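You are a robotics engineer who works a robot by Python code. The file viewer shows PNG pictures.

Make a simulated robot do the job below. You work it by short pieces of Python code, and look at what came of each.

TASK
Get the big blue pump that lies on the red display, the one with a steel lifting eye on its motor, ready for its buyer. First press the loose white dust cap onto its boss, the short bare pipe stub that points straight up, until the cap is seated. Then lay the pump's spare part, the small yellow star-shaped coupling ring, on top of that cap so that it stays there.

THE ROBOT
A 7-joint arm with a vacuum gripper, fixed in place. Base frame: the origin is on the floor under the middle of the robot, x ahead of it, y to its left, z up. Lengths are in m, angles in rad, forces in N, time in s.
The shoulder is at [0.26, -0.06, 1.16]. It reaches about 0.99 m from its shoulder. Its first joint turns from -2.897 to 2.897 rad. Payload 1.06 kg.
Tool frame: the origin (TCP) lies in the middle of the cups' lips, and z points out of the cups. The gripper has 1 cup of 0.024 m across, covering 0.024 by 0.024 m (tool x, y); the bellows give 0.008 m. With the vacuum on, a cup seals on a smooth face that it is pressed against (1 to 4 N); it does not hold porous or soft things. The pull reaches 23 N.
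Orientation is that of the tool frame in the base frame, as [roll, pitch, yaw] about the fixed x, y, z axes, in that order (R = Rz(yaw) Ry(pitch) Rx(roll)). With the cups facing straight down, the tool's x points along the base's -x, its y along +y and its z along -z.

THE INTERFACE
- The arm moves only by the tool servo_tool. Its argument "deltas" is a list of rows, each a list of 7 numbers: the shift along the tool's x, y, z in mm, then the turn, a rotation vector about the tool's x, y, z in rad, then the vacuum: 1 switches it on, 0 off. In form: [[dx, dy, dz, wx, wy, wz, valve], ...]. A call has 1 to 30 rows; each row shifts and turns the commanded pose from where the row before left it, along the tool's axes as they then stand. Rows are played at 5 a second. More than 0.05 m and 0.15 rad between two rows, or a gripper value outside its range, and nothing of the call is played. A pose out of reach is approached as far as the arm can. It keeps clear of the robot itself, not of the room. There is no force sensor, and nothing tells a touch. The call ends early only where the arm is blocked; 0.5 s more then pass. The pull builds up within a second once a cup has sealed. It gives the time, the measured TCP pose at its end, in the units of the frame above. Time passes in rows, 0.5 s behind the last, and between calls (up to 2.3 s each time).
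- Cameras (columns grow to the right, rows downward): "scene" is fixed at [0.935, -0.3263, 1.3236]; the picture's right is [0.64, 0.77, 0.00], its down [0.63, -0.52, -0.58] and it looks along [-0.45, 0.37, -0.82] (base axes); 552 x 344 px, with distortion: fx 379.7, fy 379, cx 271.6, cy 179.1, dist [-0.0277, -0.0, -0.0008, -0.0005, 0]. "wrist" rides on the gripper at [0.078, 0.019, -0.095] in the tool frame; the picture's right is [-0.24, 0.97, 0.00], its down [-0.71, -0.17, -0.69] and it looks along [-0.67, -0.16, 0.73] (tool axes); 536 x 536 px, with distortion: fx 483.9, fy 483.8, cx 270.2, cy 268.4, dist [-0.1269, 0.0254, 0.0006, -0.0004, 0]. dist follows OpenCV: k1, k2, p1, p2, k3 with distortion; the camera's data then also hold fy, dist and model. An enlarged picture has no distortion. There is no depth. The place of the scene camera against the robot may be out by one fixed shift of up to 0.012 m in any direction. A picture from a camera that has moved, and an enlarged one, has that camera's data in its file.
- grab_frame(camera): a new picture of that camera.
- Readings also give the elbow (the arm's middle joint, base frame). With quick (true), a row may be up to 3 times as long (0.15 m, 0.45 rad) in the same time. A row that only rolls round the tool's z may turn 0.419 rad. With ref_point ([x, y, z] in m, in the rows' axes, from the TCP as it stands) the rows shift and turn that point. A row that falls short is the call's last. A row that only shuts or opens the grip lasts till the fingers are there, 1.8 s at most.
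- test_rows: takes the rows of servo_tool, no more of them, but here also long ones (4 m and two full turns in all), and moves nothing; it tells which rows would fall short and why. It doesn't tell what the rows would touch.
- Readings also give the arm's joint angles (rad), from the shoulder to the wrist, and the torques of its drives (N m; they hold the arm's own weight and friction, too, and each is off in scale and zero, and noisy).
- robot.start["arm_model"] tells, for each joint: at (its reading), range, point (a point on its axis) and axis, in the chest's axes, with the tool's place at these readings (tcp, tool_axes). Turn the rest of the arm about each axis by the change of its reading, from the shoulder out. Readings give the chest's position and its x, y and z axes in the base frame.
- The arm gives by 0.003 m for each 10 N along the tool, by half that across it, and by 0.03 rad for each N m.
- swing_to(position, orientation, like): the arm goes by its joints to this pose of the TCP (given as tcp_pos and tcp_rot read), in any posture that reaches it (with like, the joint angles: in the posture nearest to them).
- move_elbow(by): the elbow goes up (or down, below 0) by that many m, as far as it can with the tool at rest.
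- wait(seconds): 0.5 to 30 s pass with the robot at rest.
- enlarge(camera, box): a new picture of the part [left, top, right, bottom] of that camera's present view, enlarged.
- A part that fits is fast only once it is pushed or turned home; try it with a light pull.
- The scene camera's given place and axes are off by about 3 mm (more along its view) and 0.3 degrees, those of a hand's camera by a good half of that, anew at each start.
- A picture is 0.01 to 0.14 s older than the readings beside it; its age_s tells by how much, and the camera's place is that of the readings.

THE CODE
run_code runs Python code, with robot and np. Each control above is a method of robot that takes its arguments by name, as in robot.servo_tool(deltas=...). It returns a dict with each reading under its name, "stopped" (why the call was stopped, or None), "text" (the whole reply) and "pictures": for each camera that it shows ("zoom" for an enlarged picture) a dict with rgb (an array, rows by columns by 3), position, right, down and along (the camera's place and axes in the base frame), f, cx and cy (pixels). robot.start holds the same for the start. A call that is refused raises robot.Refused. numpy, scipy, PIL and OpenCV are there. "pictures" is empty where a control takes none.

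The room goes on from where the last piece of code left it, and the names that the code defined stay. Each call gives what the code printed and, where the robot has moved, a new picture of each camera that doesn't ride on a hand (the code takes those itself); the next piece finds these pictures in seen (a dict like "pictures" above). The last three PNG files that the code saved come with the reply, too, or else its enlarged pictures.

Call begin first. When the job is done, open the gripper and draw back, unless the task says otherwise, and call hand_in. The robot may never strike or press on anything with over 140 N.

Request:
begin()

```text
The code runs in /workdir/runs/start0.
t: 0.0
tcp_pos: [0.3923, 0.2373, 0.6952]
tcp_rot: [-3.141, -0.002, -3.139]
joint angles: [-1.21, 1.243, 0.122, 2.15, 0.442, -0.274, 0.822]
joint torques: [2.26, -21.02, -0.33, 0.29, -0.05, -0.05, -0.05]
elbow: [0.3978, 0.3193, 1.2575]
chest position: [0.2627, 0.0, 1.1594]
chest axes: [[1.0, -0.0004, -0.0009], [0.0004, 1.0, -0.0007], [0.0009, 0.0007, 1.0]]
at 0 s; pictures: scene
```

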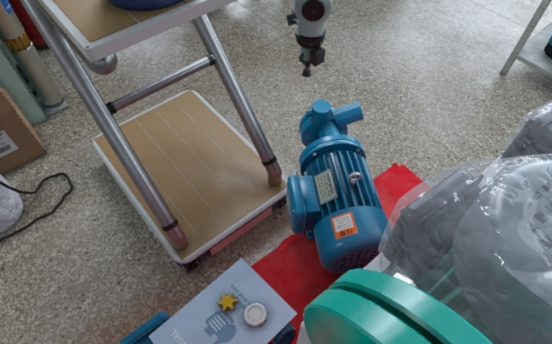

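```python
print(robot.start.keys())
print(robot.start['text'])
print(robot.start['arm_model'])
from PIL import Image
r=robot.grab_frame(camera='wrist'); print(r['text']); p=r['pictures']['wrist']; print({k:v for k,v in p.items() if k!='rgb'})
Image.fromarray(p['rgb']).save('w0.png')
r=robot.enlarge(camera='scene',box=[200,270,300,344]); print(r['text']); p=r['pictures']['zoom'];Image.fromarray(p['rgb']).save('z0.png');print({k:v for k,v in p.items() if k!='rgb'})
r=robot.enlarge(camera='scene',box=[270,80,390,180]); p=r['pictures']['zoom'];Image.fromarray(p['rgb']).save('z1.png')
print({k:v for k,v in robot.start['pictures']['scene'].items() if k!='rgb'})
```

```text
dict_keys(['stopped', 'text', 't', 'tcp_pos', 'tcp_rot', 'joint angles', 'joint torques', 'elbow', 'chest position', 'chest axes', 'pictures', 'arm_model'])
t: 0.0
tcp_pos: [0.3923, 0.2373, 0.6952]
tcp_rot: [-3.141, -0.002, -3.139]
joint angles: [-1.21, 1.243, 0.122, 2.15, 0.442, -0.274, 0.822]
joint torques: [2.26, -21.02, -0.33, 0.29, -0.05, -0.05, -0.05]
elbow: [0.3978, 0.3193, 1.2575]
chest position: [0.2627, 0.0, 1.1594]
chest axes: [[1.0, -0.0004, -0.0009], [0.0004, 1.0, -0.0007], [0.0009, 0.0007, 1.0]]
{'at': [-1.20951, 1.24285, 0.12252, 2.14972, 0.44174, -0.27384, 0.82222], 'range': [[-2.86234, 2.86234], [-1.46608, 2.05949], [-2.56563, 2.56563], [0.03491, 2.56563], [-2.86234, 2.86234], [-2.00713, 2.00713], [-3.00197, 3.00197]], 'point': [[-0.0009, -0.0607, -0.1495], [-0.001, -0.0609, 0.0005], [0.0404, 0.0489, 0.0406], [0.1372, 0.3187, 0.0969], [0.1268, 0.3323, -0.0257], [0.1309, 0.2367, -0.2658], [0.131, 0.2368, -0.3358]], 'axis': [[0.0009, 0.0007, -1.0], [-0.9354, 0.3535, -0.0006], [0.3344, 0.8854, 0.323], [-0.9424, 0.314, 0.115], [-0.1833, -0.1973, -0.963], [-0.7324, 0.6808, -0.0001], [0.0008, 0.0007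, -1.0]], 'slides': [False, False, False, False, False, False, False], 'tcp': [0.1311, 0.2369, -0.4638], 'tool_axes': [[-1.0, 0.0004, -0.0008], [0.0004, 1.0, 0.0007], [0.0008, 0.0007, -1.0]]}
taken
{'position': array([0.3148, 0.2567, 0.7903]), 'right': array([ 0.2365,  0.9717, -0.0013]), 'down': array([ 0.7081, -0.1713,  0.6851]), 'along': array([ 0.6654, -0.1629, -0.7285]), 'f': 483.9, 'cx': 270.2, 'cy': 268.4, 'fy': 483.8, 'dist': array([-0.1269,  0.0254,  0.0006, -0.0004,  0.    ]), 'model': 'radial', 'age_s': 0.015}
4.61 times; it has an f, cx and cy of its own
{'position': array([ 0.935 , -0.3263,  1.3236]), 'right': array([0.6353, 0.7722, 0.    ]), 'down': array([ 0.6304, -0.5187, -0.5775]), 'along': array([-0.446 ,  0.3669, -0.8164]), 'f': 1751.2, 'cx': 376.2, 'cy': -421.1, 'age_s': 0.076}
{'position': array([ 0.935 , -0.3263,  1.3236]), 'right': array([0.6353, 0.7722, 0.    ]), 'down': array([ 0.6304, -0.5187, -0.5775]), 'along': array([-0.446 ,  0.3669, -0.8164]), 'f': 379.7, 'cx': 271.6, 'cy': 179.1, 'fy': 379.0, 'dist': array([-0.0277, -0.    , -0.0008, -0.0005,  0.    ]), 'model': 'radial', 'age_s': 0.076}
at 0 s; pictures: w0.png, z0.png, z1.png
```

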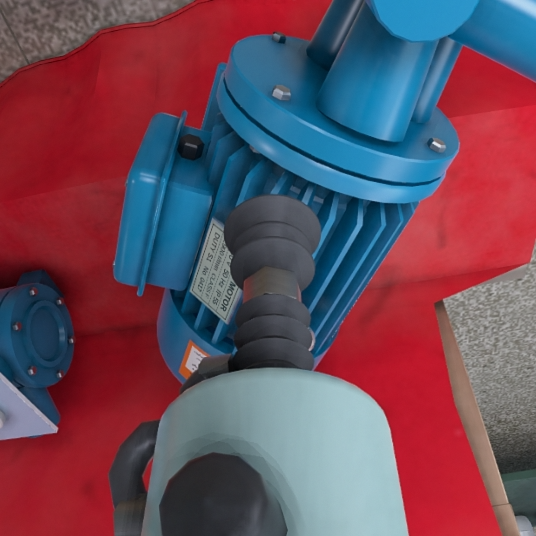

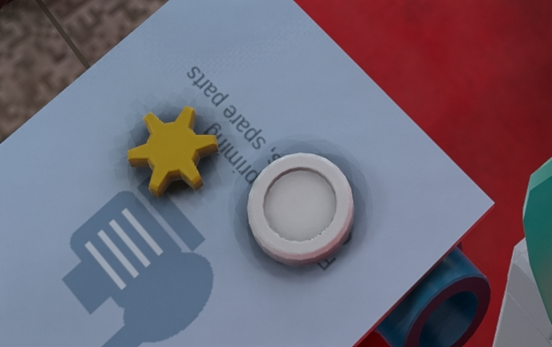

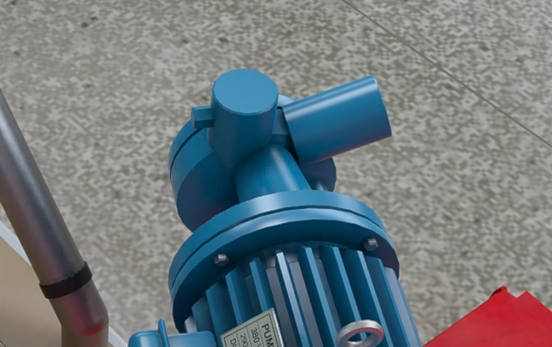

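```python
import cv2
from scipy.spatial.transform import Rotation as Rot
def Rm(rpy): return Rot.from_euler('xyz',rpy).as_matrix()
def K(p): return np.array([[p['f'],0,p['cx']],[0,p.get('fy',p['f']),p['cy']],[0,0,1.]])
def D(p): return np.array(p.get('dist',np.zeros(5)),float)
def CR(p):
    M=np.array([p['right'],p['down'],p['along']],float).T
    u,s,vt=np.linalg.svd(M); return u@vt
def ray(p,uv):
    n=cv2.undistortPoints(np.array([[uv]],float),K(p),D(p))[0,0]
    d=CR(p)@np.array([n[0],n[1],1]); return np.array(p['position'],float),d/np.linalg.norm(d)
def proj(p,X):
    X=np.atleast_2d(X).astype(float); Y=(X-np.array(p['position']))@CR(p)
    return cv2.projectPoints(Y,np.zeros(3),np.zeros(3),K(p),D(p))[0][:,0]
def onz(p,uv,z):
    o,d=ray(p,uv); return o+d*(z-o[2])/d[2]
def tri(rs):
    A=np.zeros((3,3));b=np.zeros(3)
    for o,d in rs:
        P=np.eye(3)-np.outer(d,d);A+=P;b+=P@o
    X=np.linalg.solve(A,b)
    return X,[np.linalg.norm(np.cross(X-o,d)) for o,d in rs]
def grab(cam='wrist',name=None):
    p=robot.grab_frame(camera=cam)['pictures'][cam]
    if name: Image.fromarray(p['rgb']).save(name)
    return p
def zoom(cam,box,name=None):
    p=robot.enlarge(camera=cam,box=[int(round(b)) for b in box])['pictures']['zoom']
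    if name: Image.fromarray(p['rgb']).save(name)
    return p
w0=grab(); s0=robot.start['pictures']['scene']
zb=zoom('scene',[270,80,390,180]); zc=zoom('scene',[200,270,300,344])
print(zb['rgb'].shape)
print(tri([ray(zb,(245,91)),ray(w0,(424,-8))]))
print(tri([ray(zb,(221,260)),ray(w0,(281,92))]))
print(tri([ray(zb,(372,244)),ray(w0,(438,145))]))
print('box corner',tri([ray(zc,(494,203)),ray(w0,(58,431))]))
for z in (.4,.5,.6,.7): print(z,onz(zc,(300,203),z),onz(zc,(173,148),z))
zoom('scene',[235,295,280,335],'z2.png');
```

```text
(347, 552, 3)
(array([0.38722015, 0.31765076, 0.52605749]), [np.float64(0.0011400730207080131), np.float64(0.0011400730207081005)])
(array([0.46233263, 0.22877439, 0.43484944]), [np.float64(1.6191534196842815e-05), np.float64(1.619153419668035e-05)])
(array([0.53422767, 0.34431629, 0.43589096]), [np.float64(0.0011911732539910016), np.float64(0.0011911732539908486)])
box corner (array([ 0.79142722, -0.13778415,  0.50086513]), [np.float64(0.00023685299668470847), np.float64(0.0002368529966845093)])
0.4 [ 0.71005831 -0.19217244  0.4       ] [ 0.64539735 -0.22627987  0.4       ]
0.5 [ 0.73441319 -0.2066947   0.5       ] [ 0.67675321 -0.23710924  0.5       ]
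0.6 [ 0.75876807 -0.22121695  0.6       ] [ 0.70810906 -0.24793862  0.6       ]
0.7 [ 0.78312295 -0.23573921  0.7       ] [ 0.73946491 -0.258768    0.7       ]
at 0 s; pictures: z2.png
```

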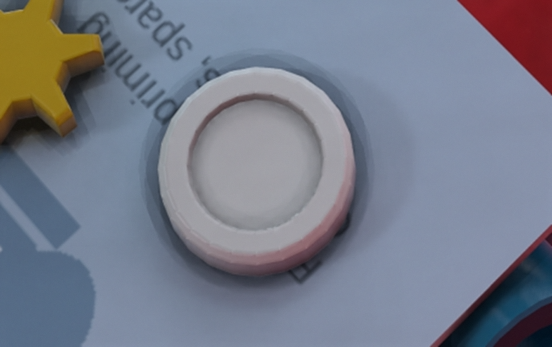

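```python
R0=np.diag([-1.,1,-1])
def Ryaw(a): return Rot.from_euler('z',a,degrees=True).as_matrix()@R0
S={'p':np.array(robot.start['tcp_pos']),'R':Rm(robot.start['tcp_rot']),'v':0,'last':robot.start}
def rows_to(p,R,step=0.03,astep=0.12,v=None,p0=None,R0_=None):
    v=S['v'] if v is None else v
    p0=S['p'] if p0 is None else p0; Ra=S['R'] if R0_ is None else R0_
    dp=np.array(p,float)-p0; w=Rot.from_matrix(Ra.T@R).as_rotvec()
    n=max(1,int(np.ceil(np.linalg.norm(dp)/step-1e-9)),int(np.ceil(np.linalg.norm(w)/astep)))
    rows=[];Rc=Ra.copy()
    for i in range(n):
        rows.append([*map(float,Rc.T@dp/n*1000),*map(float,w/n),v]); Rc=Rc@Rot.from_rotvec(w/n).as_matrix()
    return rows
def show(r):
    Rr=Rm(r['tcp_rot'])
    print('t',r['t'],'pos',r['tcp_pos'],'err mm',np.round((np.array(r['tcp_pos'])-S['p'])*1000,1),'rot err',np.round(Rot.from_matrix(Rr@S['R'].T).as_rotvec(),4),'stop',r['stopped'])
    print('   q',r['joint angles'],'tq',r['joint torques'],'elbow',r['elbow'])
def go(p,R=None,step=0.03,astep=0.12,v=None,quiet=False):
    R=S['R'] if R is None else R
    if v is not None: S['v']=v
    rows=rows_to(p,R,step,astep)
    for i in range(0,len(rows),30):
        r=robot.servo_tool(deltas=rows[i:i+30])
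        if r['stopped']:
            print('STOPPED',r['text']); S['p']=np.array(r['tcp_pos']);S['R']=Rm(r['tcp_rot']);S['last']=r; raise RuntimeError('stopped')
    S['p']=np.array(p,float);S['R']=R;S['last']=r
    if not quiet: show(r)
    return r
def test(p,R): print(robot.test_rows(deltas=rows_to(p,R,0.2,0.5))['text'])
r=go([0.387,0.318,0.66],Ryaw(0)); print(r['text']); print(r['pictures'].keys())
w1=grab('wrist','w1.png')
```

```text
t 1.9 pos [0.3867, 0.3178, 0.6612] err mm [-0.3 -0.2  1.2] rot err [-0.0026  0.002   0.0026] stop None
   q [-1.365, 1.311, 0.035, 1.892, 0.499, -0.068, 0.874] tq [3.09, -22.52, -1.52, -1.11, -0.22, 0.21, -0.09] elbow [0.3402, 0.3413, 1.2298]
t: 1.9
tcp_pos: [0.3867, 0.3178, 0.6612]
tcp_rot: [-3.139, -0.002, -3.139]
joint angles: [-1.365, 1.311, 0.035, 1.892, 0.499, -0.068, 0.874]
joint torques: [3.09, -22.52, -1.52, -1.11, -0.22, 0.21, -0.09]
elbow: [0.3402, 0.3413, 1.2298]
joints allow a turn about the tool's z of: [2.967, -3.84]
chest position: [0.2627, 0.0003, 1.1595]
chest axes: [[1.0, 0.0, -0.0008], [0.0, 1.0, -0.0008], [0.0008, 0.0008, 1.0]]
dict_keys([])
at 2 s; pictures: scene, w1.png
```

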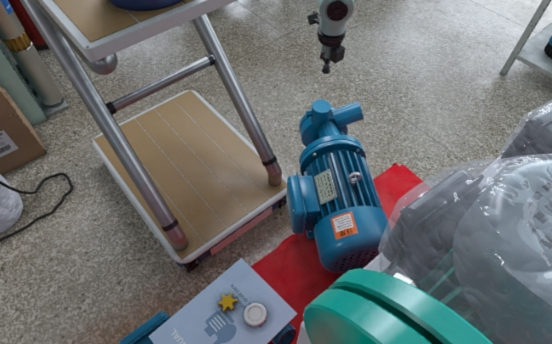

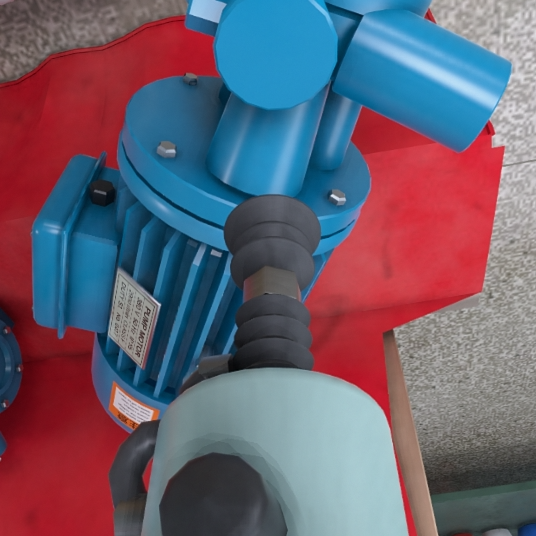

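```python
BV={}
for a in (0,90,180):
    r=go([0.387,0.318,0.61],Ryaw(a),astep=0.14)
    BV[a]=(grab('wrist',f'b{a}.png'),r)
```

```text
t 2.7 pos [0.3876, 0.3172, 0.6101] err mm [ 0.6 -0.8  0.1] rot err [-0.0026  0.001  -0.0006] stop None
   q [-1.36, 1.435, 0.038, 1.78, 0.492, -0.08, 0.876] tq [2.95, -24.05, -1.87, -0.77, -0.19, -0.12, 0.0] elbow [0.3473, 0.3437, 1.1775]
t 5.5 pos [0.3863, 0.3176, 0.6098] err mm [-0.7 -0.4 -0.2] rot err [-0.005  -0.0016  0.0028] stop None
   q [-1.468, 1.44, -0.051, 1.918, -0.225, -0.216, 0.108] tq [2.74, -23.01, -2.11, -0.68, -0.06, 0.08, -0.04] elbow [0.3047, 0.3517, 1.1752]
t 8.3 pos [0.3864, 0.3179, 0.6104] err mm [-0.6 -0.1  0.4] rot err [ 0.0016 -0.     -0.006 ] stop None
   q [-1.761, 1.538, -0.377, 2.016, -0.778, -0.55, -0.688] tq [2.83, -21.13, -5.8, 0.8, 0.37, -0.13, 0.1] elbow [0.1947, 0.3492, 1.1388]
at 8 s; pictures: scene, b0.png, b90.png, b180.png
```

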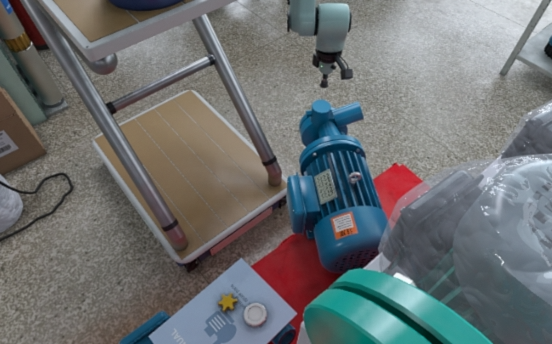

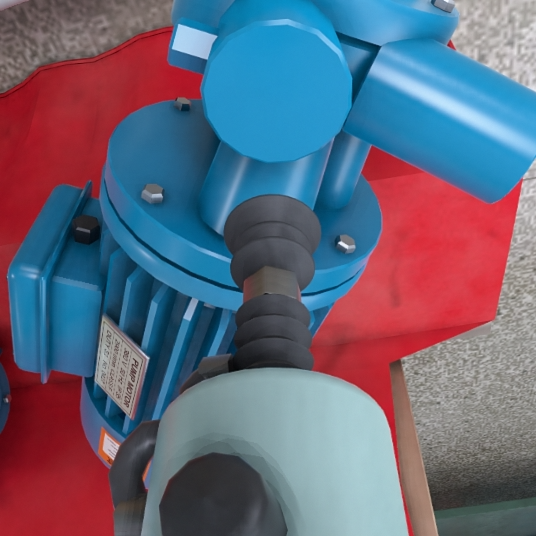

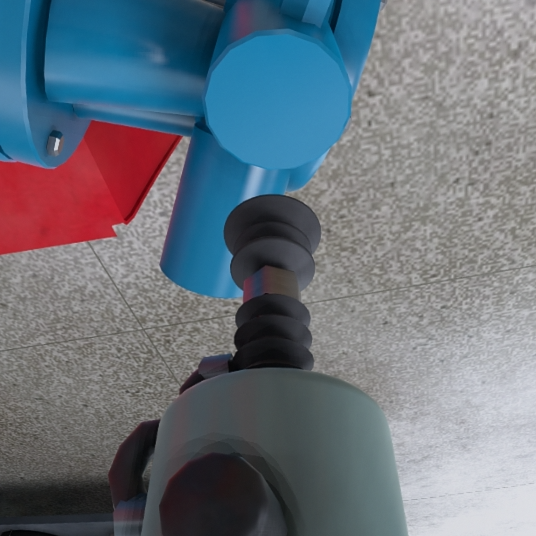

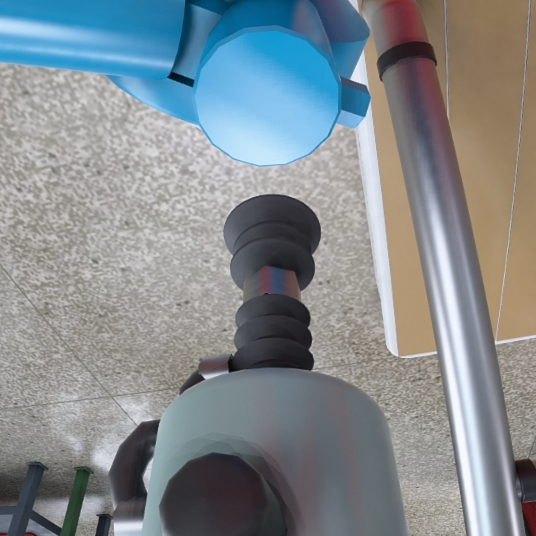

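```python
BZ={}
BZ[180]=(zoom('wrist',[175,0,375,200],'bz180.png'),S['last'])
for a in (90,0,-90):
    r=go([0.387,0.318,0.61],Ryaw(a),astep=0.14)
    BZ[a]=(zoom('wrist',[175,0,375,200],f'bz{a}.png'),r)
print({k:v for k,v in BZ[0][0].items() if k!='rgb'},BZ[0][0]['rgb'].shape)
```

```text
t 11.2 pos [0.3879, 0.3177, 0.6114] err mm [ 0.9 -0.3  1.4] rot err [-0.      0.0036  0.0008] stop None
   q [-1.464, 1.438, -0.051, 1.923, -0.239, -0.227, 0.12] tq [2.8, -22.72, -2.29, 0.75, -0.06, -0.04, -0.04] elbow [0.3067, 0.3528, 1.1749]
t 14.0 pos [0.3868, 0.3176, 0.6115] err mm [-0.2 -0.4  1.5] rot err [-0.0016 -0.002  -0.0056] stop None
   q [-1.358, 1.433, 0.038, 1.777, 0.534, -0.08, 0.834] tq [3.53, -23.17, -0.69, -1.25, -0.07, 0.15, -0.05] elbow [0.3431, 0.3482, 1.1785]
t 16.7 pos [0.3869, 0.3181, 0.6112] err mm [-0.1  0.1  1.2] rot err [-0.005  -0.0046 -0.0038] stop None
   q [-1.374, 1.442, -0.079, 1.681, 1.302, 0.075, 1.637] tq [2.68, -23.41, -2.06, -0.93, -0.35, -0.02, 0.03] elbow [0.3442, 0.346, 1.1717]
{'position': array([0.3096, 0.3361, 0.7048]), 'right': array([ 0.2401,  0.9707, -0.0017]), 'down': array([ 0.705 , -0.1731,  0.6878]), 'along': array([ 0.6674, -0.1664, -0.7259]), 'f': 1217.2, 'cx': 254.8, 'cy': 708.4, 'age_s': 0.032} (536, 536, 3)
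at 17 s; pictures: scene, bz90.png, bz0.png, bz-90.png
```

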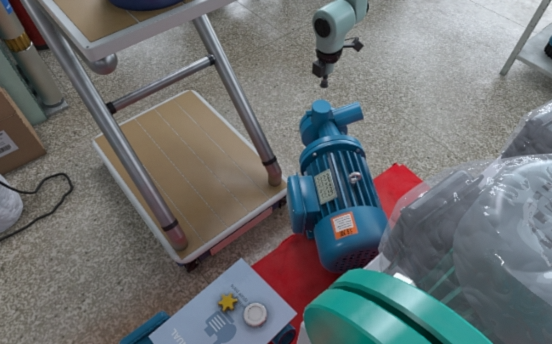

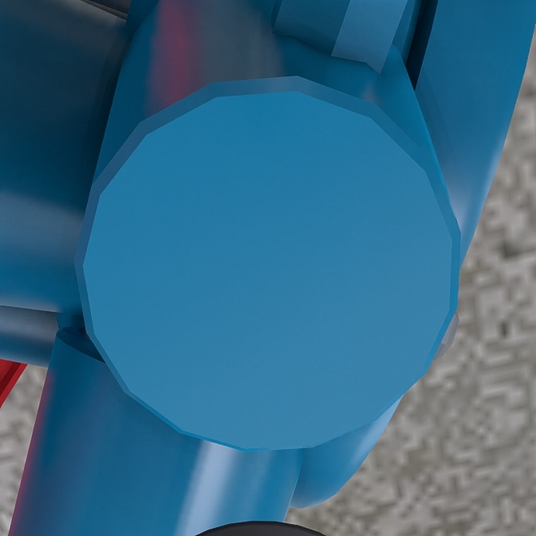

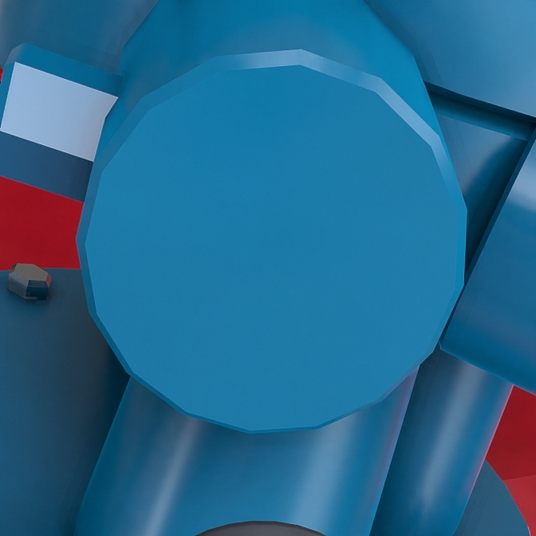

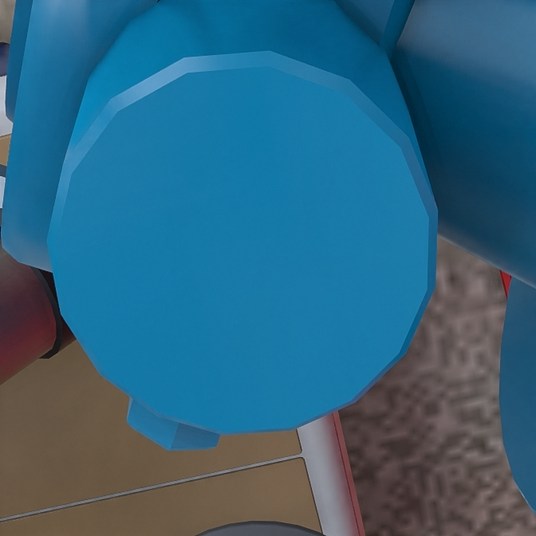

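```python
from scipy.optimize import least_squares
from scipy.ndimage import map_coordinates, gaussian_filter
pts={90:[(296,76),(210,82),(141,122),(93,183),(75,261),(85,337),(461,235),(458,310)],
0:[(301,49),(215,56),(141,96),(77,239),(88,311),(127,373),(188,415),(251,433),(321,428),(436,349),(463,285),(467,209),(441,137),(383,79)],
-90:[(269,51),(183,58),(113,98),(66,160),(48,240),(60,311),(99,373),(438,210),(436,285),(409,350),(351,80),(296,430)]}
def res(x):
    o=[]
    for a,P in pts.items():
        for uv in P:
            X=onz(BZ[a][0],uv,x[2]); o.append(np.hypot(*(X[:2]-x[:2]))-x[3])
    return np.array(o)*1000
f=least_squares(res,[0.387,0.318,0.52,0.025],x_scale=1e-3); print(f.x,np.std(f.fun))
xb=f.x
print([round(np.degrees(np.arctan2(*(onz(BZ[0][0],uv,xb[2])[:2]-xb[:2])[::-1]))%22.5,1) for uv in pts[0]])
Image.fromarray(BZ[180][0]['rgb']).save('bz180.png')
```

```text
[0.38643522 0.32008705 0.52217707 0.03003998] 0.8282516325253556
[np.float64(2.6), np.float64(3.0), np.float64(2.8), np.float64(2.4), np.float64(1.6), np.float64(1.6), np.float64(2.6), np.float64(1.3), np.float64(1.5), np.float64(1.8), np.float64(1.0), np.float64(1.5), np.float64(1.2), np.float64(1.6)]
at 17 s; pictures: bz180.png
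```

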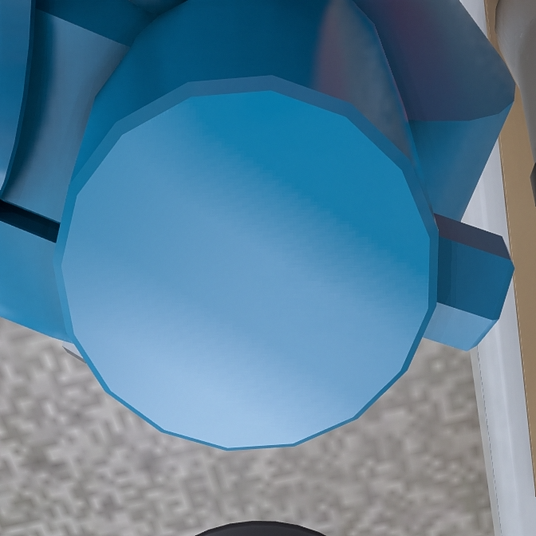

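```python
pts[180]=[(272,75),(189,81),(118,121),(71,183),(55,260),(66,330),(104,389),(162,431),(228,450),(294,446),(358,418),(407,370),(436,303),(438,231),(410,160),(353,103)]
f=least_squares(res,[0.387,0.318,0.52,0.025],x_scale=1e-3); print(f.x,np.std(f.fun)); xb=f.x
def circ(P):
    P=np.array(P)[:,:2];A=np.c_[2*P,np.ones(len(P))];s=np.linalg.lstsq(A,(P**2).sum(1),rcond=None)[0]
    r=np.sqrt(s[2]+s[0]**2+s[1]**2); return s[:2],r,np.std(np.linalg.norm(P-s[:2],axis=1))
for a in pts: print(a,circ([onz(BZ[a][0],uv,xb[2]) for uv in pts[a]]))
go([0.387,0.318,0.72],Ryaw(-90))
test([0.5,-0.1,0.8],Ryaw(-30))
go([0.48,0.1,0.82],Ryaw(-30))
go([0.52,-0.1,0.80],Ryaw(-30))
w2=grab('wrist','w2.png')
```

```text
[0.38646213 0.31969548 0.52161299 0.03006322] 0.7705967500338297
90 (array([0.38491317, 0.32092809]), np.float64(0.030511050979309142), np.float64(0.00017486705498975574))
0 (array([0.38678963, 0.31948189]), np.float64(0.030100204860747184), np.float64(0.00011467559182751497))
-90 (array([0.38740676, 0.32030051]), np.float64(0.030129343856672996), np.float64(4.8580313562131066e-05))
180 (array([0.38647861, 0.31901915]), np.float64(0.030019647234237265), np.float64(9.195535325311751e-05))
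t 17.9 pos [0.3866, 0.318, 0.7204] err mm [-0.4  0.   0.4] rot err [-0.001  -0.0006 -0.0018] stop None
   q [-1.457, 1.183, -0.154, 1.908, 1.208, 0.148, 1.768] tq [3.82, -22.46, -3.13, -1.58, -0.43, -0.04, -0.09] elbow [0.3126, 0.3319, 1.2822]
every row is in reach
t 20.2 pos [0.479, 0.0995, 0.8209] err mm [-1.  -0.5  0.9] rot err [ 0.0055  0.0003 -0.005 ] stop None
   q [-0.7, 0.913, 0.155, 2.496, 0.429, -0.291, 0.913] tq [3.31, -17.79, -0.48, 0.62, 0.17, 0.02, -0.01] elbow [0.5238, 0.1693, 1.3831]
t 22.8 pos [0.5181, -0.0995, 0.7992] err mm [-1.9  0.5 -0.8] rot err [ 0.0022 -0.0013 -0.001 ] stop None
   q [-0.035, 0.998, 0.07, 2.546, 0.141, -0.408, 0.468] tq [2.04, -17.26, -0.69, 1.9, 0.1, 0.04, 0.05] elbow [0.6272, -0.0459, 1.3518]
at 23 s; pictures: scene, w2.png
```

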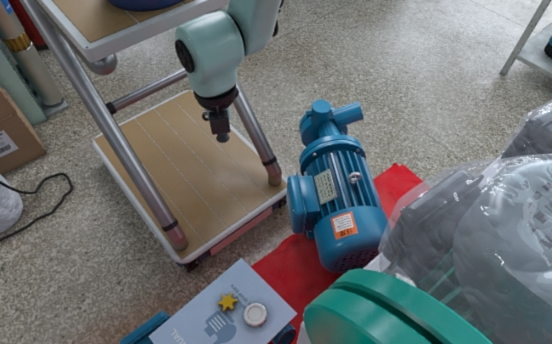

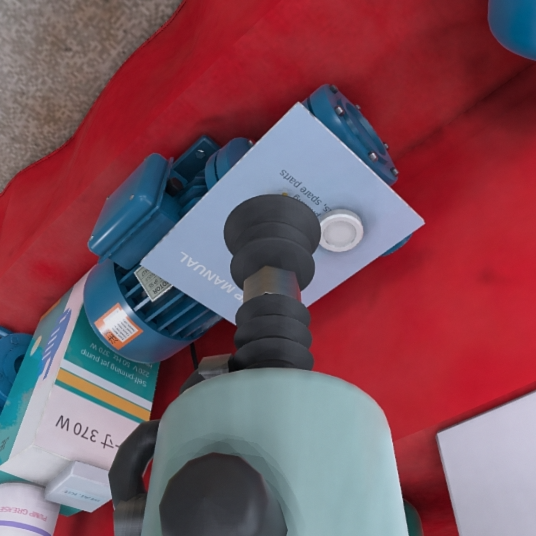

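```python
print(w2['position'],w2['along'])
print('cap',tri([ray(zc,(300,203)),ray(w2,(340,231))]))
print('corner',tri([ray(zc,(494,203)),ray(w2,(425,222))]))
print('corner2',tri([ray(s0,(241,258)),ray(w2,(299,101))]))
zoom('wrist',[230,80,450,300],'z3.png')
zoom('scene',[100,230,320,344],'z4.png');
```

```text
[ 0.4593 -0.0434  0.8951] [ 0.4948 -0.4728 -0.7291]
cap (array([ 0.73563106, -0.20747645,  0.50510065]), [np.float64(4.7729016603741544e-05), np.float64(4.772901660355965e-05)])
corner (array([ 0.79117061, -0.13755965,  0.49985419]), [np.float64(0.00018722228330524183), np.float64(0.00018722228330531965)])
corner2 (array([ 0.60777618, -0.15013136,  0.48493928]), [np.float64(0.00040732210953710725), np.float64(0.0004073221095371298)])
at 23 s; pictures: z3.png, z4.png
```

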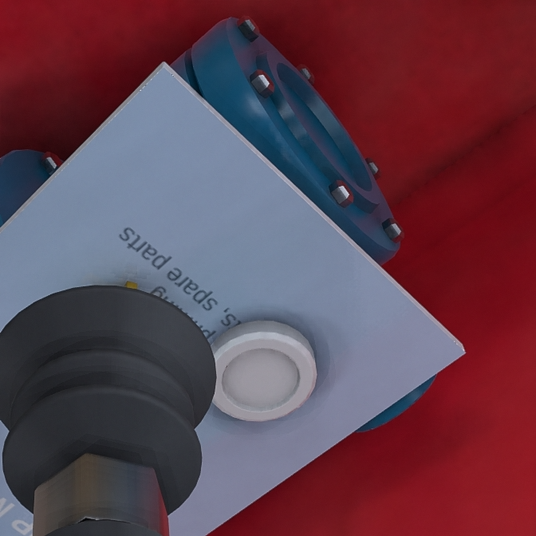

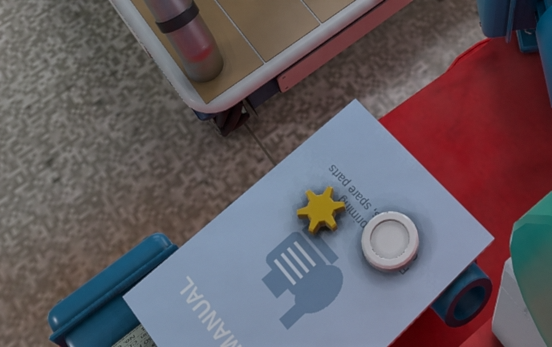

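```python
go([0.56,-0.1,0.80],Ryaw(15))
w3=grab('wrist','w3.png')
go([0.56,-0.0,0.80],Ryaw(75))
w4=grab('wrist','w4.png')
zoom('scene',[270,90,410,280],'z4.png');
```

```text
t 24.7 pos [0.5581, -0.0999, 0.7995] err mm [-1.9  0.1 -0.5] rot err [ 0.0001  0.0021 -0.0012] stop None
   q [-0.173, 0.984, -0.082, 2.508, -0.195, -0.354, 0.052] tq [2.73, -18.29, -1.86, 1.14, 0.17, 0.02, -0.06] elbow [0.6195, 0.0005, 1.3534]
t 27.0 pos [0.5594, -0.0007, 0.8008] err mm [-0.6 -0.7  0.8] rot err [-0.0011 -0.0003 -0.0024] stop None
   q [-0.6, 1.005, -0.188, 2.534, -0.394, -0.421, -0.443] tq [3.24, -19.24, -2.37, 0.99, 0.09, 0.08, 0.09] elbow [0.5691, 0.1442, 1.3509]
at 27 s; pictures: scene, w3.png, w4.png, z4.png
```

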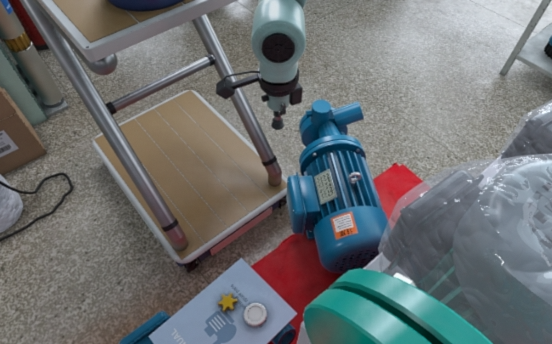

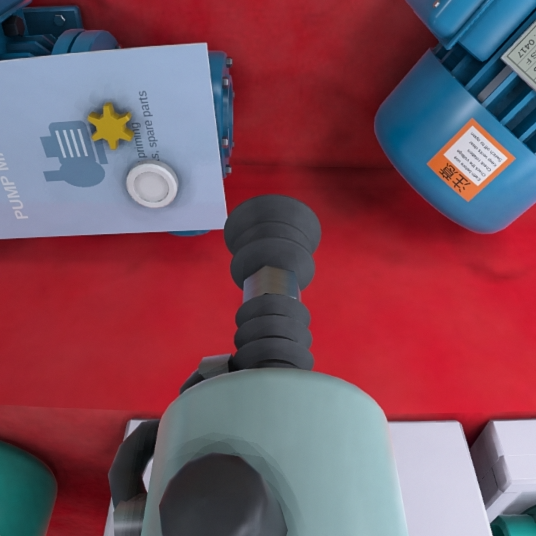

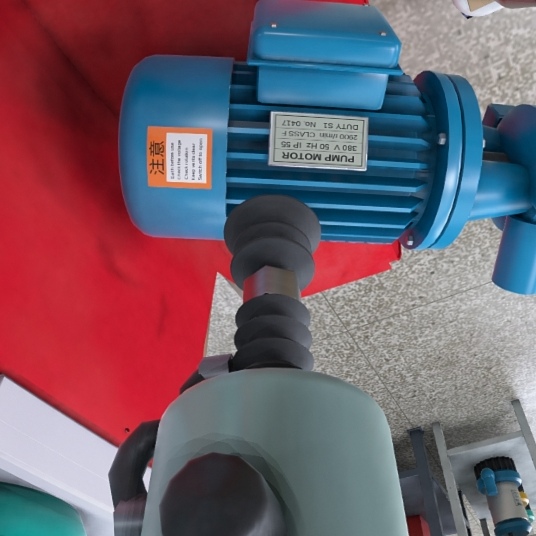

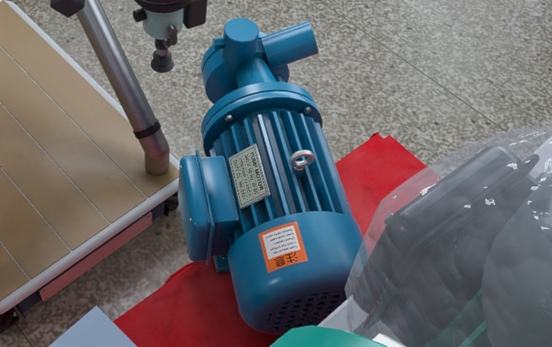

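```python
def Rtilt(yaw,tilt):
    # tilt>0: tool z swings toward the camera's looking direction
    return Ryaw(yaw)@Rot.from_rotvec(np.radians(tilt)*np.array([0.24,-0.97,0])/np.hypot(.24,.97)).as_matrix()
Rt=Rtilt(45,45); print(Rt[:,2])
test([0.56,0.0,0.82],Rt)
go([0.56,0.0,0.82],Rt)
w5=grab('wrist','w5.png')
Rt=Rtilt(-15,45)
test([0.56,-0.08,0.82],Rt)
go([0.56,-0.08,0.82],Rt)
w6=grab('wrist','w6.png')
```

```text
[ 0.60545426  0.36527406 -0.70710678]
would fall short: row 2 (row 2: joint 2, 4 at its end (1 is at the shoulder); short by 0.004 m and 0.122 rad; another posture of the arm reaches the last pose)
t 29.4 pos [0.5612, -0.001, 0.8172] err mm [ 1.2 -1.  -2.8] rot err [-0.0687  0.0673  0.0663] stop None
   q [1.504, 2.054, 1.117, 2.56, 0.581, -1.152, -2.843] tq [2.23, -12.85, 4.75, 4.58, 0.34, 0.21, 0.01] elbow [0.3207, -0.4134, 0.9504]
would fall short: row 1, 2, 3 (row 1: joint 2, 4 at its end (1 is at the shoulder); short by 0.025 m and 0.332 rad; another posture of the arm reaches the last pose)
t 30.0 pos [0.5608, -0.0019, 0.8164] err mm [ 0.8 78.1 -3.6] rot err [-0.0236  0.0975  1.0946] stop None
   q [1.51, 2.058, 1.115, 2.56, 0.571, -1.157, -2.831] tq [2.74, -12.26, 5.78, 5.03, 0.43, 0.26, -0.01] elbow [0.318, -0.4162, 0.9528]
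at 30 s; pictures: scene, w5.png, w6.png
```

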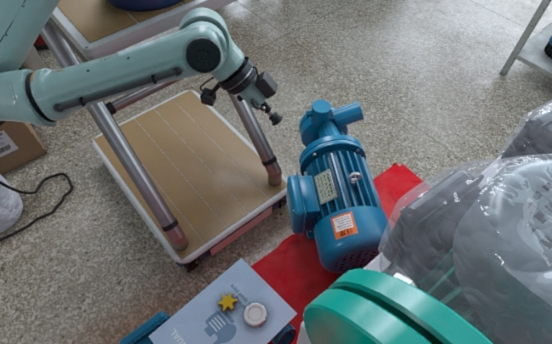

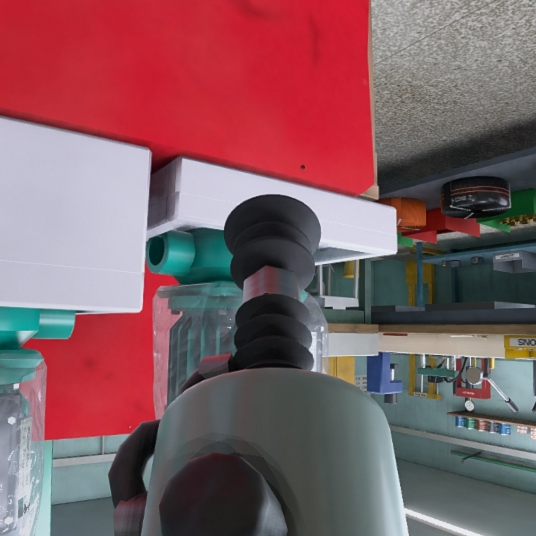

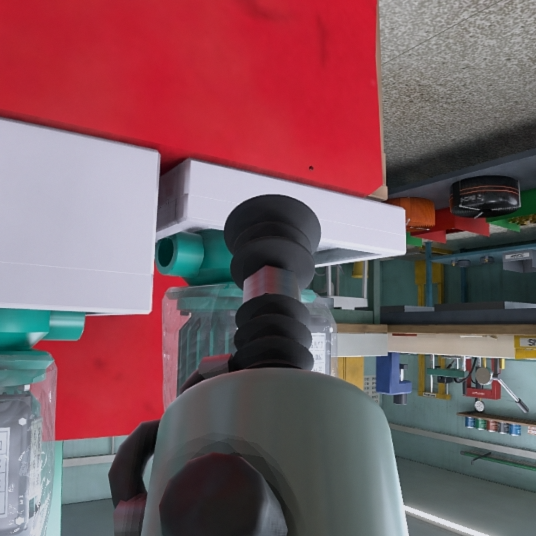

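```python
r=robot.wait(seconds=0.5); print(r['text'])
def sync(r=None):
    r=r or S['last']; S['p']=np.array(r['tcp_pos']);S['R']=Rm(r['tcp_rot']);S['last']=r
sync(r)
print('box corner',tri([ray(w3,(460,422)),ray(w5,(150,150))]))
print('box2 corner',tri([ray(w3,(490,421)),ray(w5,(181,156))]))
print('box2 corner',tri([ray(w4,(2,375)),ray(w5,(181,156))]))
print('cloth corner',tri([ray(w4,(128,430)),ray(w5,(302,167))]))
test([0.52,-0.05,0.78],Ryaw(30))
```

```text
t: 30.5
tcp_pos: [0.5608, -0.0017, 0.8165]
tcp_rot: [-2.923, 0.662, -2.225]
joint angles: [1.51, 2.058, 1.115, 2.56, 0.571, -1.159, -2.831]
joint torques: [3.01, -12.02, 5.85, 4.63, 0.36, 0.36, -0.06]
elbow: [0.318, -0.4162, 0.9528]
chest position: [0.2612, -0.001, 1.1589]
chest axes: [[1.0, 0.0, -0.0009], [0.0, 1.0, 0.0008], [0.0009, -0.0008, 1.0]]
box corner (array([0.86246992, 0.07671293, 0.68186288]), [np.float64(0.0014155584254410749), np.float64(0.001415558425440934)])
box2 corner (array([0.87130914, 0.11075628, 0.67698971]), [np.float64(0.0007548929878560278), np.float64(0.0007548929878560651)])
box2 corner (array([0.87473286, 0.1105809 , 0.67514417]), [np.float64(0.0009527163770738725), np.float64(0.0009527163770737878)])
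cloth corner (array([0.85521263, 0.24545331, 0.66282314]), [np.float64(2.857489165808283e-05), np.float64(2.857489165803003e-05)])
every row is in reach
at 30 s; pictures: scene
```

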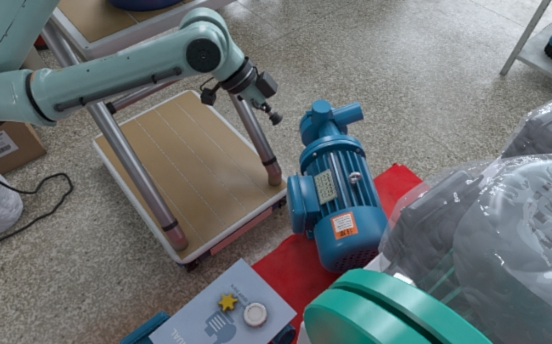

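```python
def ok(p,R,step=0.2):
    t=robot.test_rows(deltas=rows_to(p,R,step,0.5))['text']
    if 'every row is in reach' not in t: print('TEST:',t); return False
    return True
def sgo(p,R=None,**k):
    R=S['R'] if R is None else R
    if not ok(p,R): raise RuntimeError('not in reach')
    r=go(p,R,**k)
    if np.linalg.norm(np.array(r['tcp_pos'])-S['p'])>0.006: print('OFF',r['text']); raise RuntimeError('off')
    return r
sgo([0.54,-0.05,0.78],Ryaw(30),astep=0.08)
```

```text
t 32.9 pos [0.5411, -0.0495, 0.7805] err mm [1.1 0.5 0.5] rot err [-0.0039  0.0035  0.002 ] stop None
   q [1.072, 1.726, 1.103, 2.307, 1.133, -1.349, -2.344] tq [3.81, -15.75, 7.29, 2.53, 0.72, 0.04, 0.0] elbow [0.4851, -0.3987, 1.0766]
at 33 s; pictures: scene
```

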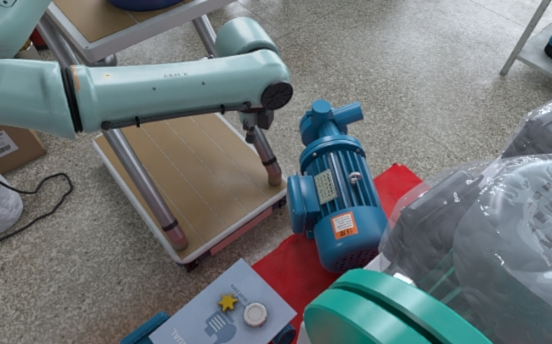

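```python
r=robot.move_elbow(by=0.15); show(r)
r=robot.move_elbow(by=0.12); show(r); S['last']=r
```

```text
t 34.1 pos [0.5402, -0.0505, 0.7789] err mm [ 0.2 -0.5 -1.1] rot err [-0.0019  0.0001  0.001 ] stop None
   q [0.752, 1.344, 0.815, 2.3, 1.197, -0.869, -2.07] tq [3.78, -18.14, 5.14, 1.49, 0.38, 0.04, -0.08] elbow [0.5797, -0.3185, 1.2252]
t 35.6 pos [0.54, -0.0507, 0.7788] err mm [ 0.  -0.7 -1.2] rot err [0.0009 0.0017 0.001 ] stop None
   q [0.134, 1.054, 0.305, 2.335, 0.878, -0.347, -1.351] tq [1.84, -19.03, 1.52, 0.67, 0.23, -0.07, -0.11] elbow [0.6375, -0.0999, 1.3325]
at 36 s; pictures: scene
```

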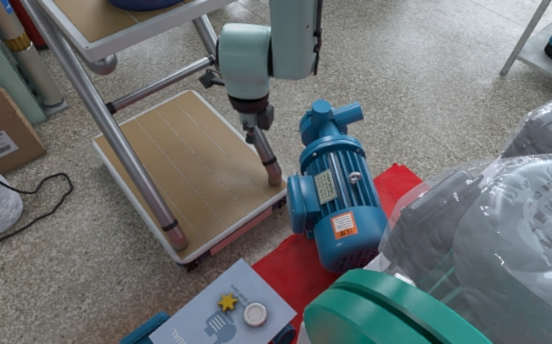

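```python
sgo([0.62,-0.17,0.70],Ryaw(0))
sgo([0.68,-0.21,0.61],Ryaw(0))
c1=grab('wrist','c1.png')
u=proj(c1,[0.7356,-0.2075,0.505])[0]; print(u)
cz1=zoom('wrist',[u[0]-80,u[1]-80,u[0]+80,u[1]+80],'cz1.png')
```

```text
t 37.2 pos [0.6202, -0.1719, 0.7001] err mm [ 0.2 -1.9  0.1] rot err [-0.0006  0.006   0.0006] stop None
   q [0.223, 1.218, 0.028, 1.95, 0.967, -0.037, -1.182] tq [2.79, -22.83, -1.13, -1.6, -0.2, 0.04, -0.08] elbow [0.6535, -0.1477, 1.2678]
t 38.5 pos [0.68, -0.2103, 0.61] err mm [ 0.  -0.3  0. ] rot err [-0.0006  0.006   0.0026] stop None
   q [0.126, 1.461, -0.134, 1.585, 0.906, 0.168, -1.044] tq [3.45, -25.59, -1.92, -2.43, -0.24, 0.0, 0.0] elbow [0.6706, -0.1153, 1.167]
[303.55974224 192.46602292]
at 38 s; pictures: scene, c1.png, cz1.png
```

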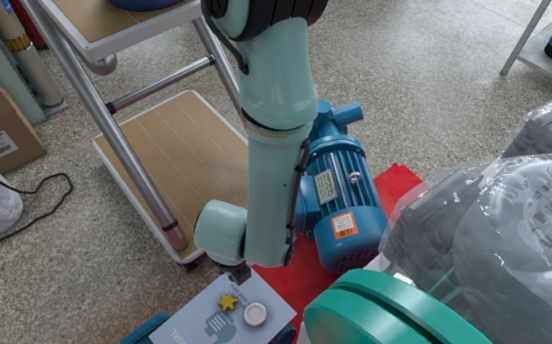

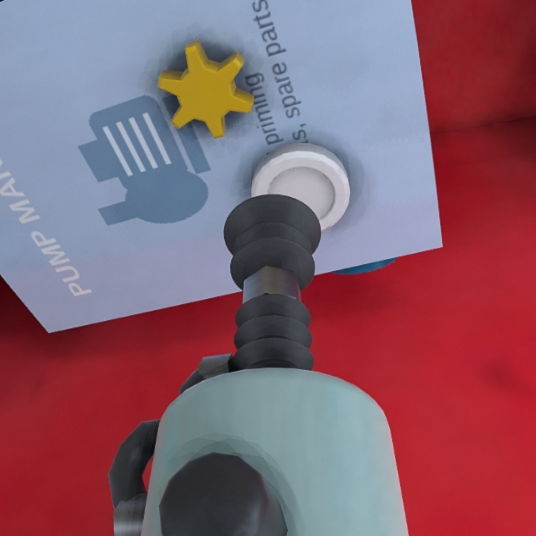

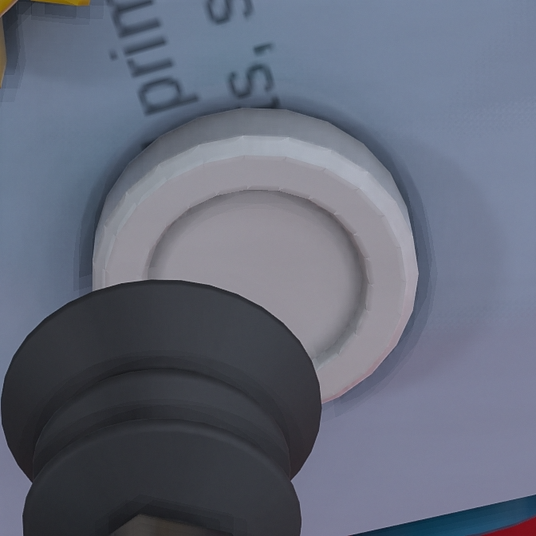

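```python
AM=robot.start['arm_model']
def fk(q,base=np.array([0.2627,0,1.1594])):
    R=np.eye(3);t=np.zeros(3);P=[];A=[]
    for i in range(7):
        p=np.array(AM['point'][i]);a=np.array(AM['axis'][i]);a=a/np.linalg.norm(a)
        P.append(R@p+t+base);A.append(R@a)
        Ri=Rot.from_rotvec(a*(q[i]-AM['at'][i])).as_matrix()
        t=t+R@(p-Ri@p);R=R@Ri
    return np.array(P),np.array(A),R@np.array(AM['tcp'])+t+base,R@np.array(AM['tool_axes']).T
P,A,tc,Rr=fk(S['last']['joint angles']); print(P.round(3),A.round(2),tc)
for uv in [(128,420),(385,422),(460,422)]: print(onz(w3,uv,0.68))
for uv in [(55,480),(30,455),(0,440)]: print([onz(w3,uv,z).round(3) for z in (0.68,0.72)])
for uv in [(305,310),(340,272),(385,240)]: print([onz(s0,uv,z).round(3) for z in (0.8,0.9,1.0,1.1)])
print(tri([ray(w5,(45,362)),ray(w3,(45,362))]))
```

```text
[[ 0.262 -0.061  1.01 ]
 [ 0.262 -0.061  1.16 ]
 [ 0.384 -0.076  1.174]
 [ 0.673 -0.118  1.167]
 [ 0.721 -0.14   1.055]
 [ 0.682 -0.21   0.809]
 [ 0.681 -0.21   0.739]] [[ 0.    0.   -1.  ]
 [ 0.13  0.99  0.  ]
 [ 0.99 -0.13  0.11]
 [ 0.14  0.98 -0.13]
 [ 0.08 -0.14 -0.99]
 [ 0.86  0.51 -0.01]
 [-0.01  0.   -1.  ]] [ 0.680376   -0.21032297  0.6110799 ]
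[ 0.86772756 -0.21979387  0.68      ]
[0.86515362 0.00980309 0.68      ]
[0.86705402 0.08010733 0.68      ]
[array([ 1.012, -0.332,  0.68 ]), array([ 0.912, -0.289,  0.72 ])]
[array([ 0.95, -0.34,  0.68]), array([ 0.862, -0.296,  0.72 ])]
[array([ 0.92 , -0.361,  0.68 ]), array([ 0.838, -0.313,  0.72 ])]
[array([ 0.847, -0.195,  0.8  ]), array([ 0.864, -0.22 ,  0.9  ]), array([ 0.881, -0.245,  1.   ]), array([ 0.897, -0.27 ,  1.1  ])]
[array([ 0.839, -0.119,  0.8  ]), array([ 0.857, -0.159,  0.9  ]), array([ 0.876, -0.198,  1.   ]), array([ 0.894, -0.238,  1.1  ])]
[array([ 0.847, -0.03 ,  0.8  ]), array([ 0.863, -0.087,  0.9  ]), array([ 0.88 , -0.143,  1.   ]), array([ 0.897, -0.2  ,  1.1  ])]
(array([ 0.4926713 , -0.08838253,  0.86203994]), [np.float64(0.03111457795481889), np.float64(0.031114577954818954)])
at 38 s; pictures: none, as the robot has not moved
```

```python
def arm():
    P,A,tc,Rr=fk(S['last']['joint angles']); print('   forearm end',(P[5]+0.08*A[5]).round(3),'j5',P[4].round(3))
sgo([0.70,-0.21,0.59],Ryaw(0)); arm()
sgo([0.72,-0.21,0.585],Ryaw(0)); arm()
c2=grab('wrist','c2.png')
```

```text
t 39.1 pos [0.6998, -0.21, 0.5897] err mm [-0.2  0.  -0.3] rot err [-0.0006  0.006   0.0026] stop None
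   q [0.077, 1.524, -0.187, 1.482, 0.915, 0.232, -0.991] tq [2.14, -25.32, -2.95, -2.44, -0.47, 0.17, -0.06] elbow [0.6721, -0.0981, 1.1393]
   forearm end [ 0.768 -0.167  0.789] j5 [ 0.728 -0.125  1.032]
t 39.8 pos [0.7201, -0.2106, 0.5863] err mm [ 0.1 -0.6  1.3] rot err [-0.0006  0.006   0.0006] stop None
   q [0.037, 1.555, -0.229, 1.408, 0.894, 0.291, -0.918] tq [3.86, -24.95, -3.44, -2.59, -0.52, -0.06, -0.05] elbow [0.6738, -0.0862, 1.1283]
   forearm end [ 0.786 -0.162  0.784] j5 [ 0.734 -0.112  1.023]
at 40 s; pictures: scene, c2.png
```

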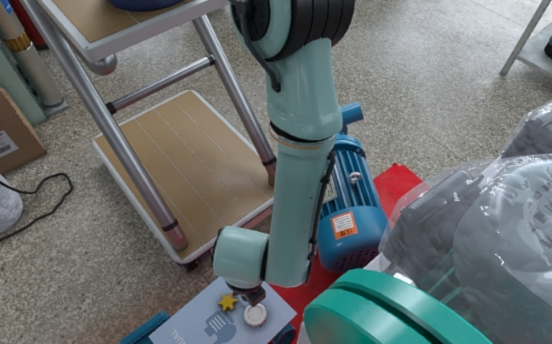

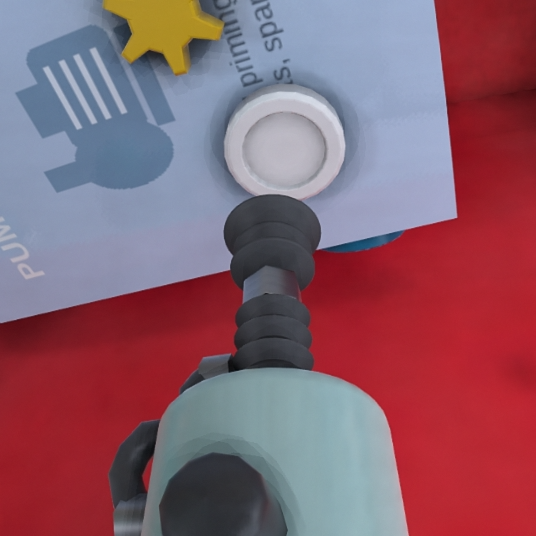

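```python
CV=[]
def cview(X,half=80,name=None):
    p=grab('wrist'); u=proj(p,X)[0]
    u=np.clip(u,half,536-half)
    z=zoom('wrist',[u[0]-half,u[1]-half,u[0]+half,u[1]+half],name)
    return dict(full=p,z=z,r=S['last'])
capX=np.array([0.7356,-0.2075,0.505])
CV.append(cview(capX,75,'cz2.png'))
r=robot.move_elbow(by=0.012); show(r); S['last']=r; arm()
```

```text
t 40.5 pos [0.72, -0.2108, 0.586] err mm [ 0.  -0.8  1. ] rot err [-0.0006  0.006   0.0026] stop None
   q [0.094, 1.534, -0.133, 1.443, 0.654, 0.213, -0.745] tq [3.81, -24.35, -2.12, -2.45, -0.44, -0.11, 0.01] elbow [0.6687, -0.1034, 1.1377]
   forearm end [ 0.776 -0.153  0.784] j5 [ 0.731 -0.125  1.028]
at 41 s; pictures: scene, cz2.png
```

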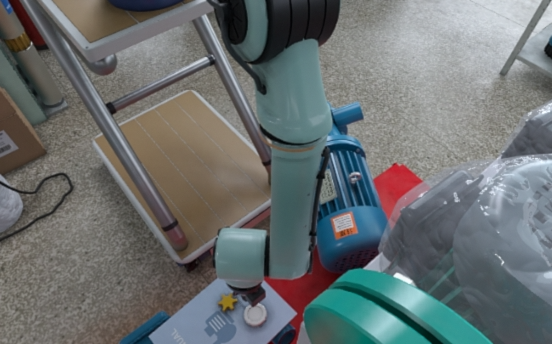

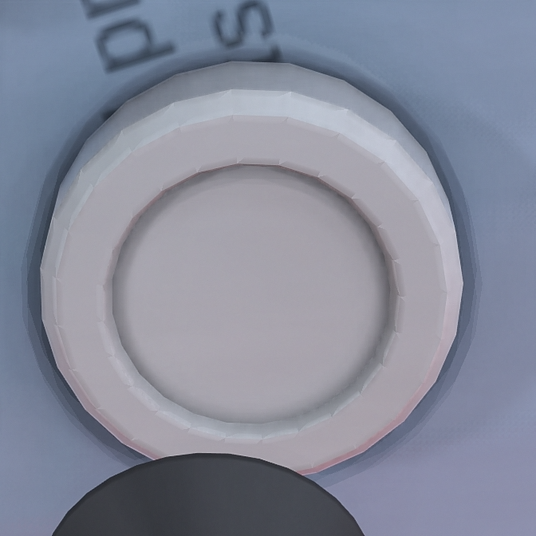

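```python
ringX=np.array([0.678,-0.2375,0.503])
RV=[]
sgo([0.725,-0.215,0.595],Ryaw(50)); arm()
CV.append(cview(capX,75,'cz3.png'))
sgo([0.73,-0.21,0.595],Ryaw(100)); arm()
CV.append(cview(capX,75,'cz4.png'))
Image.fromarray(CV[-1]['full']['rgb']).save('c4.png')
```

```text
t 42.6 pos [0.7257, -0.2158, 0.5948] err mm [ 0.7 -0.8 -0.2] rot err [ 0.0015  0.0034 -0.0001] stop None
   q [0.162, 1.492, -0.031, 1.524, 0.239, 0.133, -1.276] tq [2.3, -25.03, -1.61, -2.32, -0.16, -0.06, 0.01] elbow [0.6709, -0.1302, 1.1526]
   forearm end [ 0.758 -0.143  0.795] j5 [ 0.724 -0.141  1.042]
t 44.6 pos [0.73, -0.2104, 0.5952] err mm [ 0.  -0.4  0.2] rot err [-0.0009 -0.0008  0.0043] stop None
   q [0.18, 1.48, 0.009, 1.607, -0.195, 0.051, -1.733] tq [3.32, -24.1, -1.56, -2.4, -0.22, 0.02, 0.03] elbow [0.6708, -0.1335, 1.1579]
   forearm end [ 0.729 -0.13   0.794] j5 [ 0.716 -0.142  1.043]
at 45 s; pictures: scene, cz3.png, cz4.png, c4.png
```

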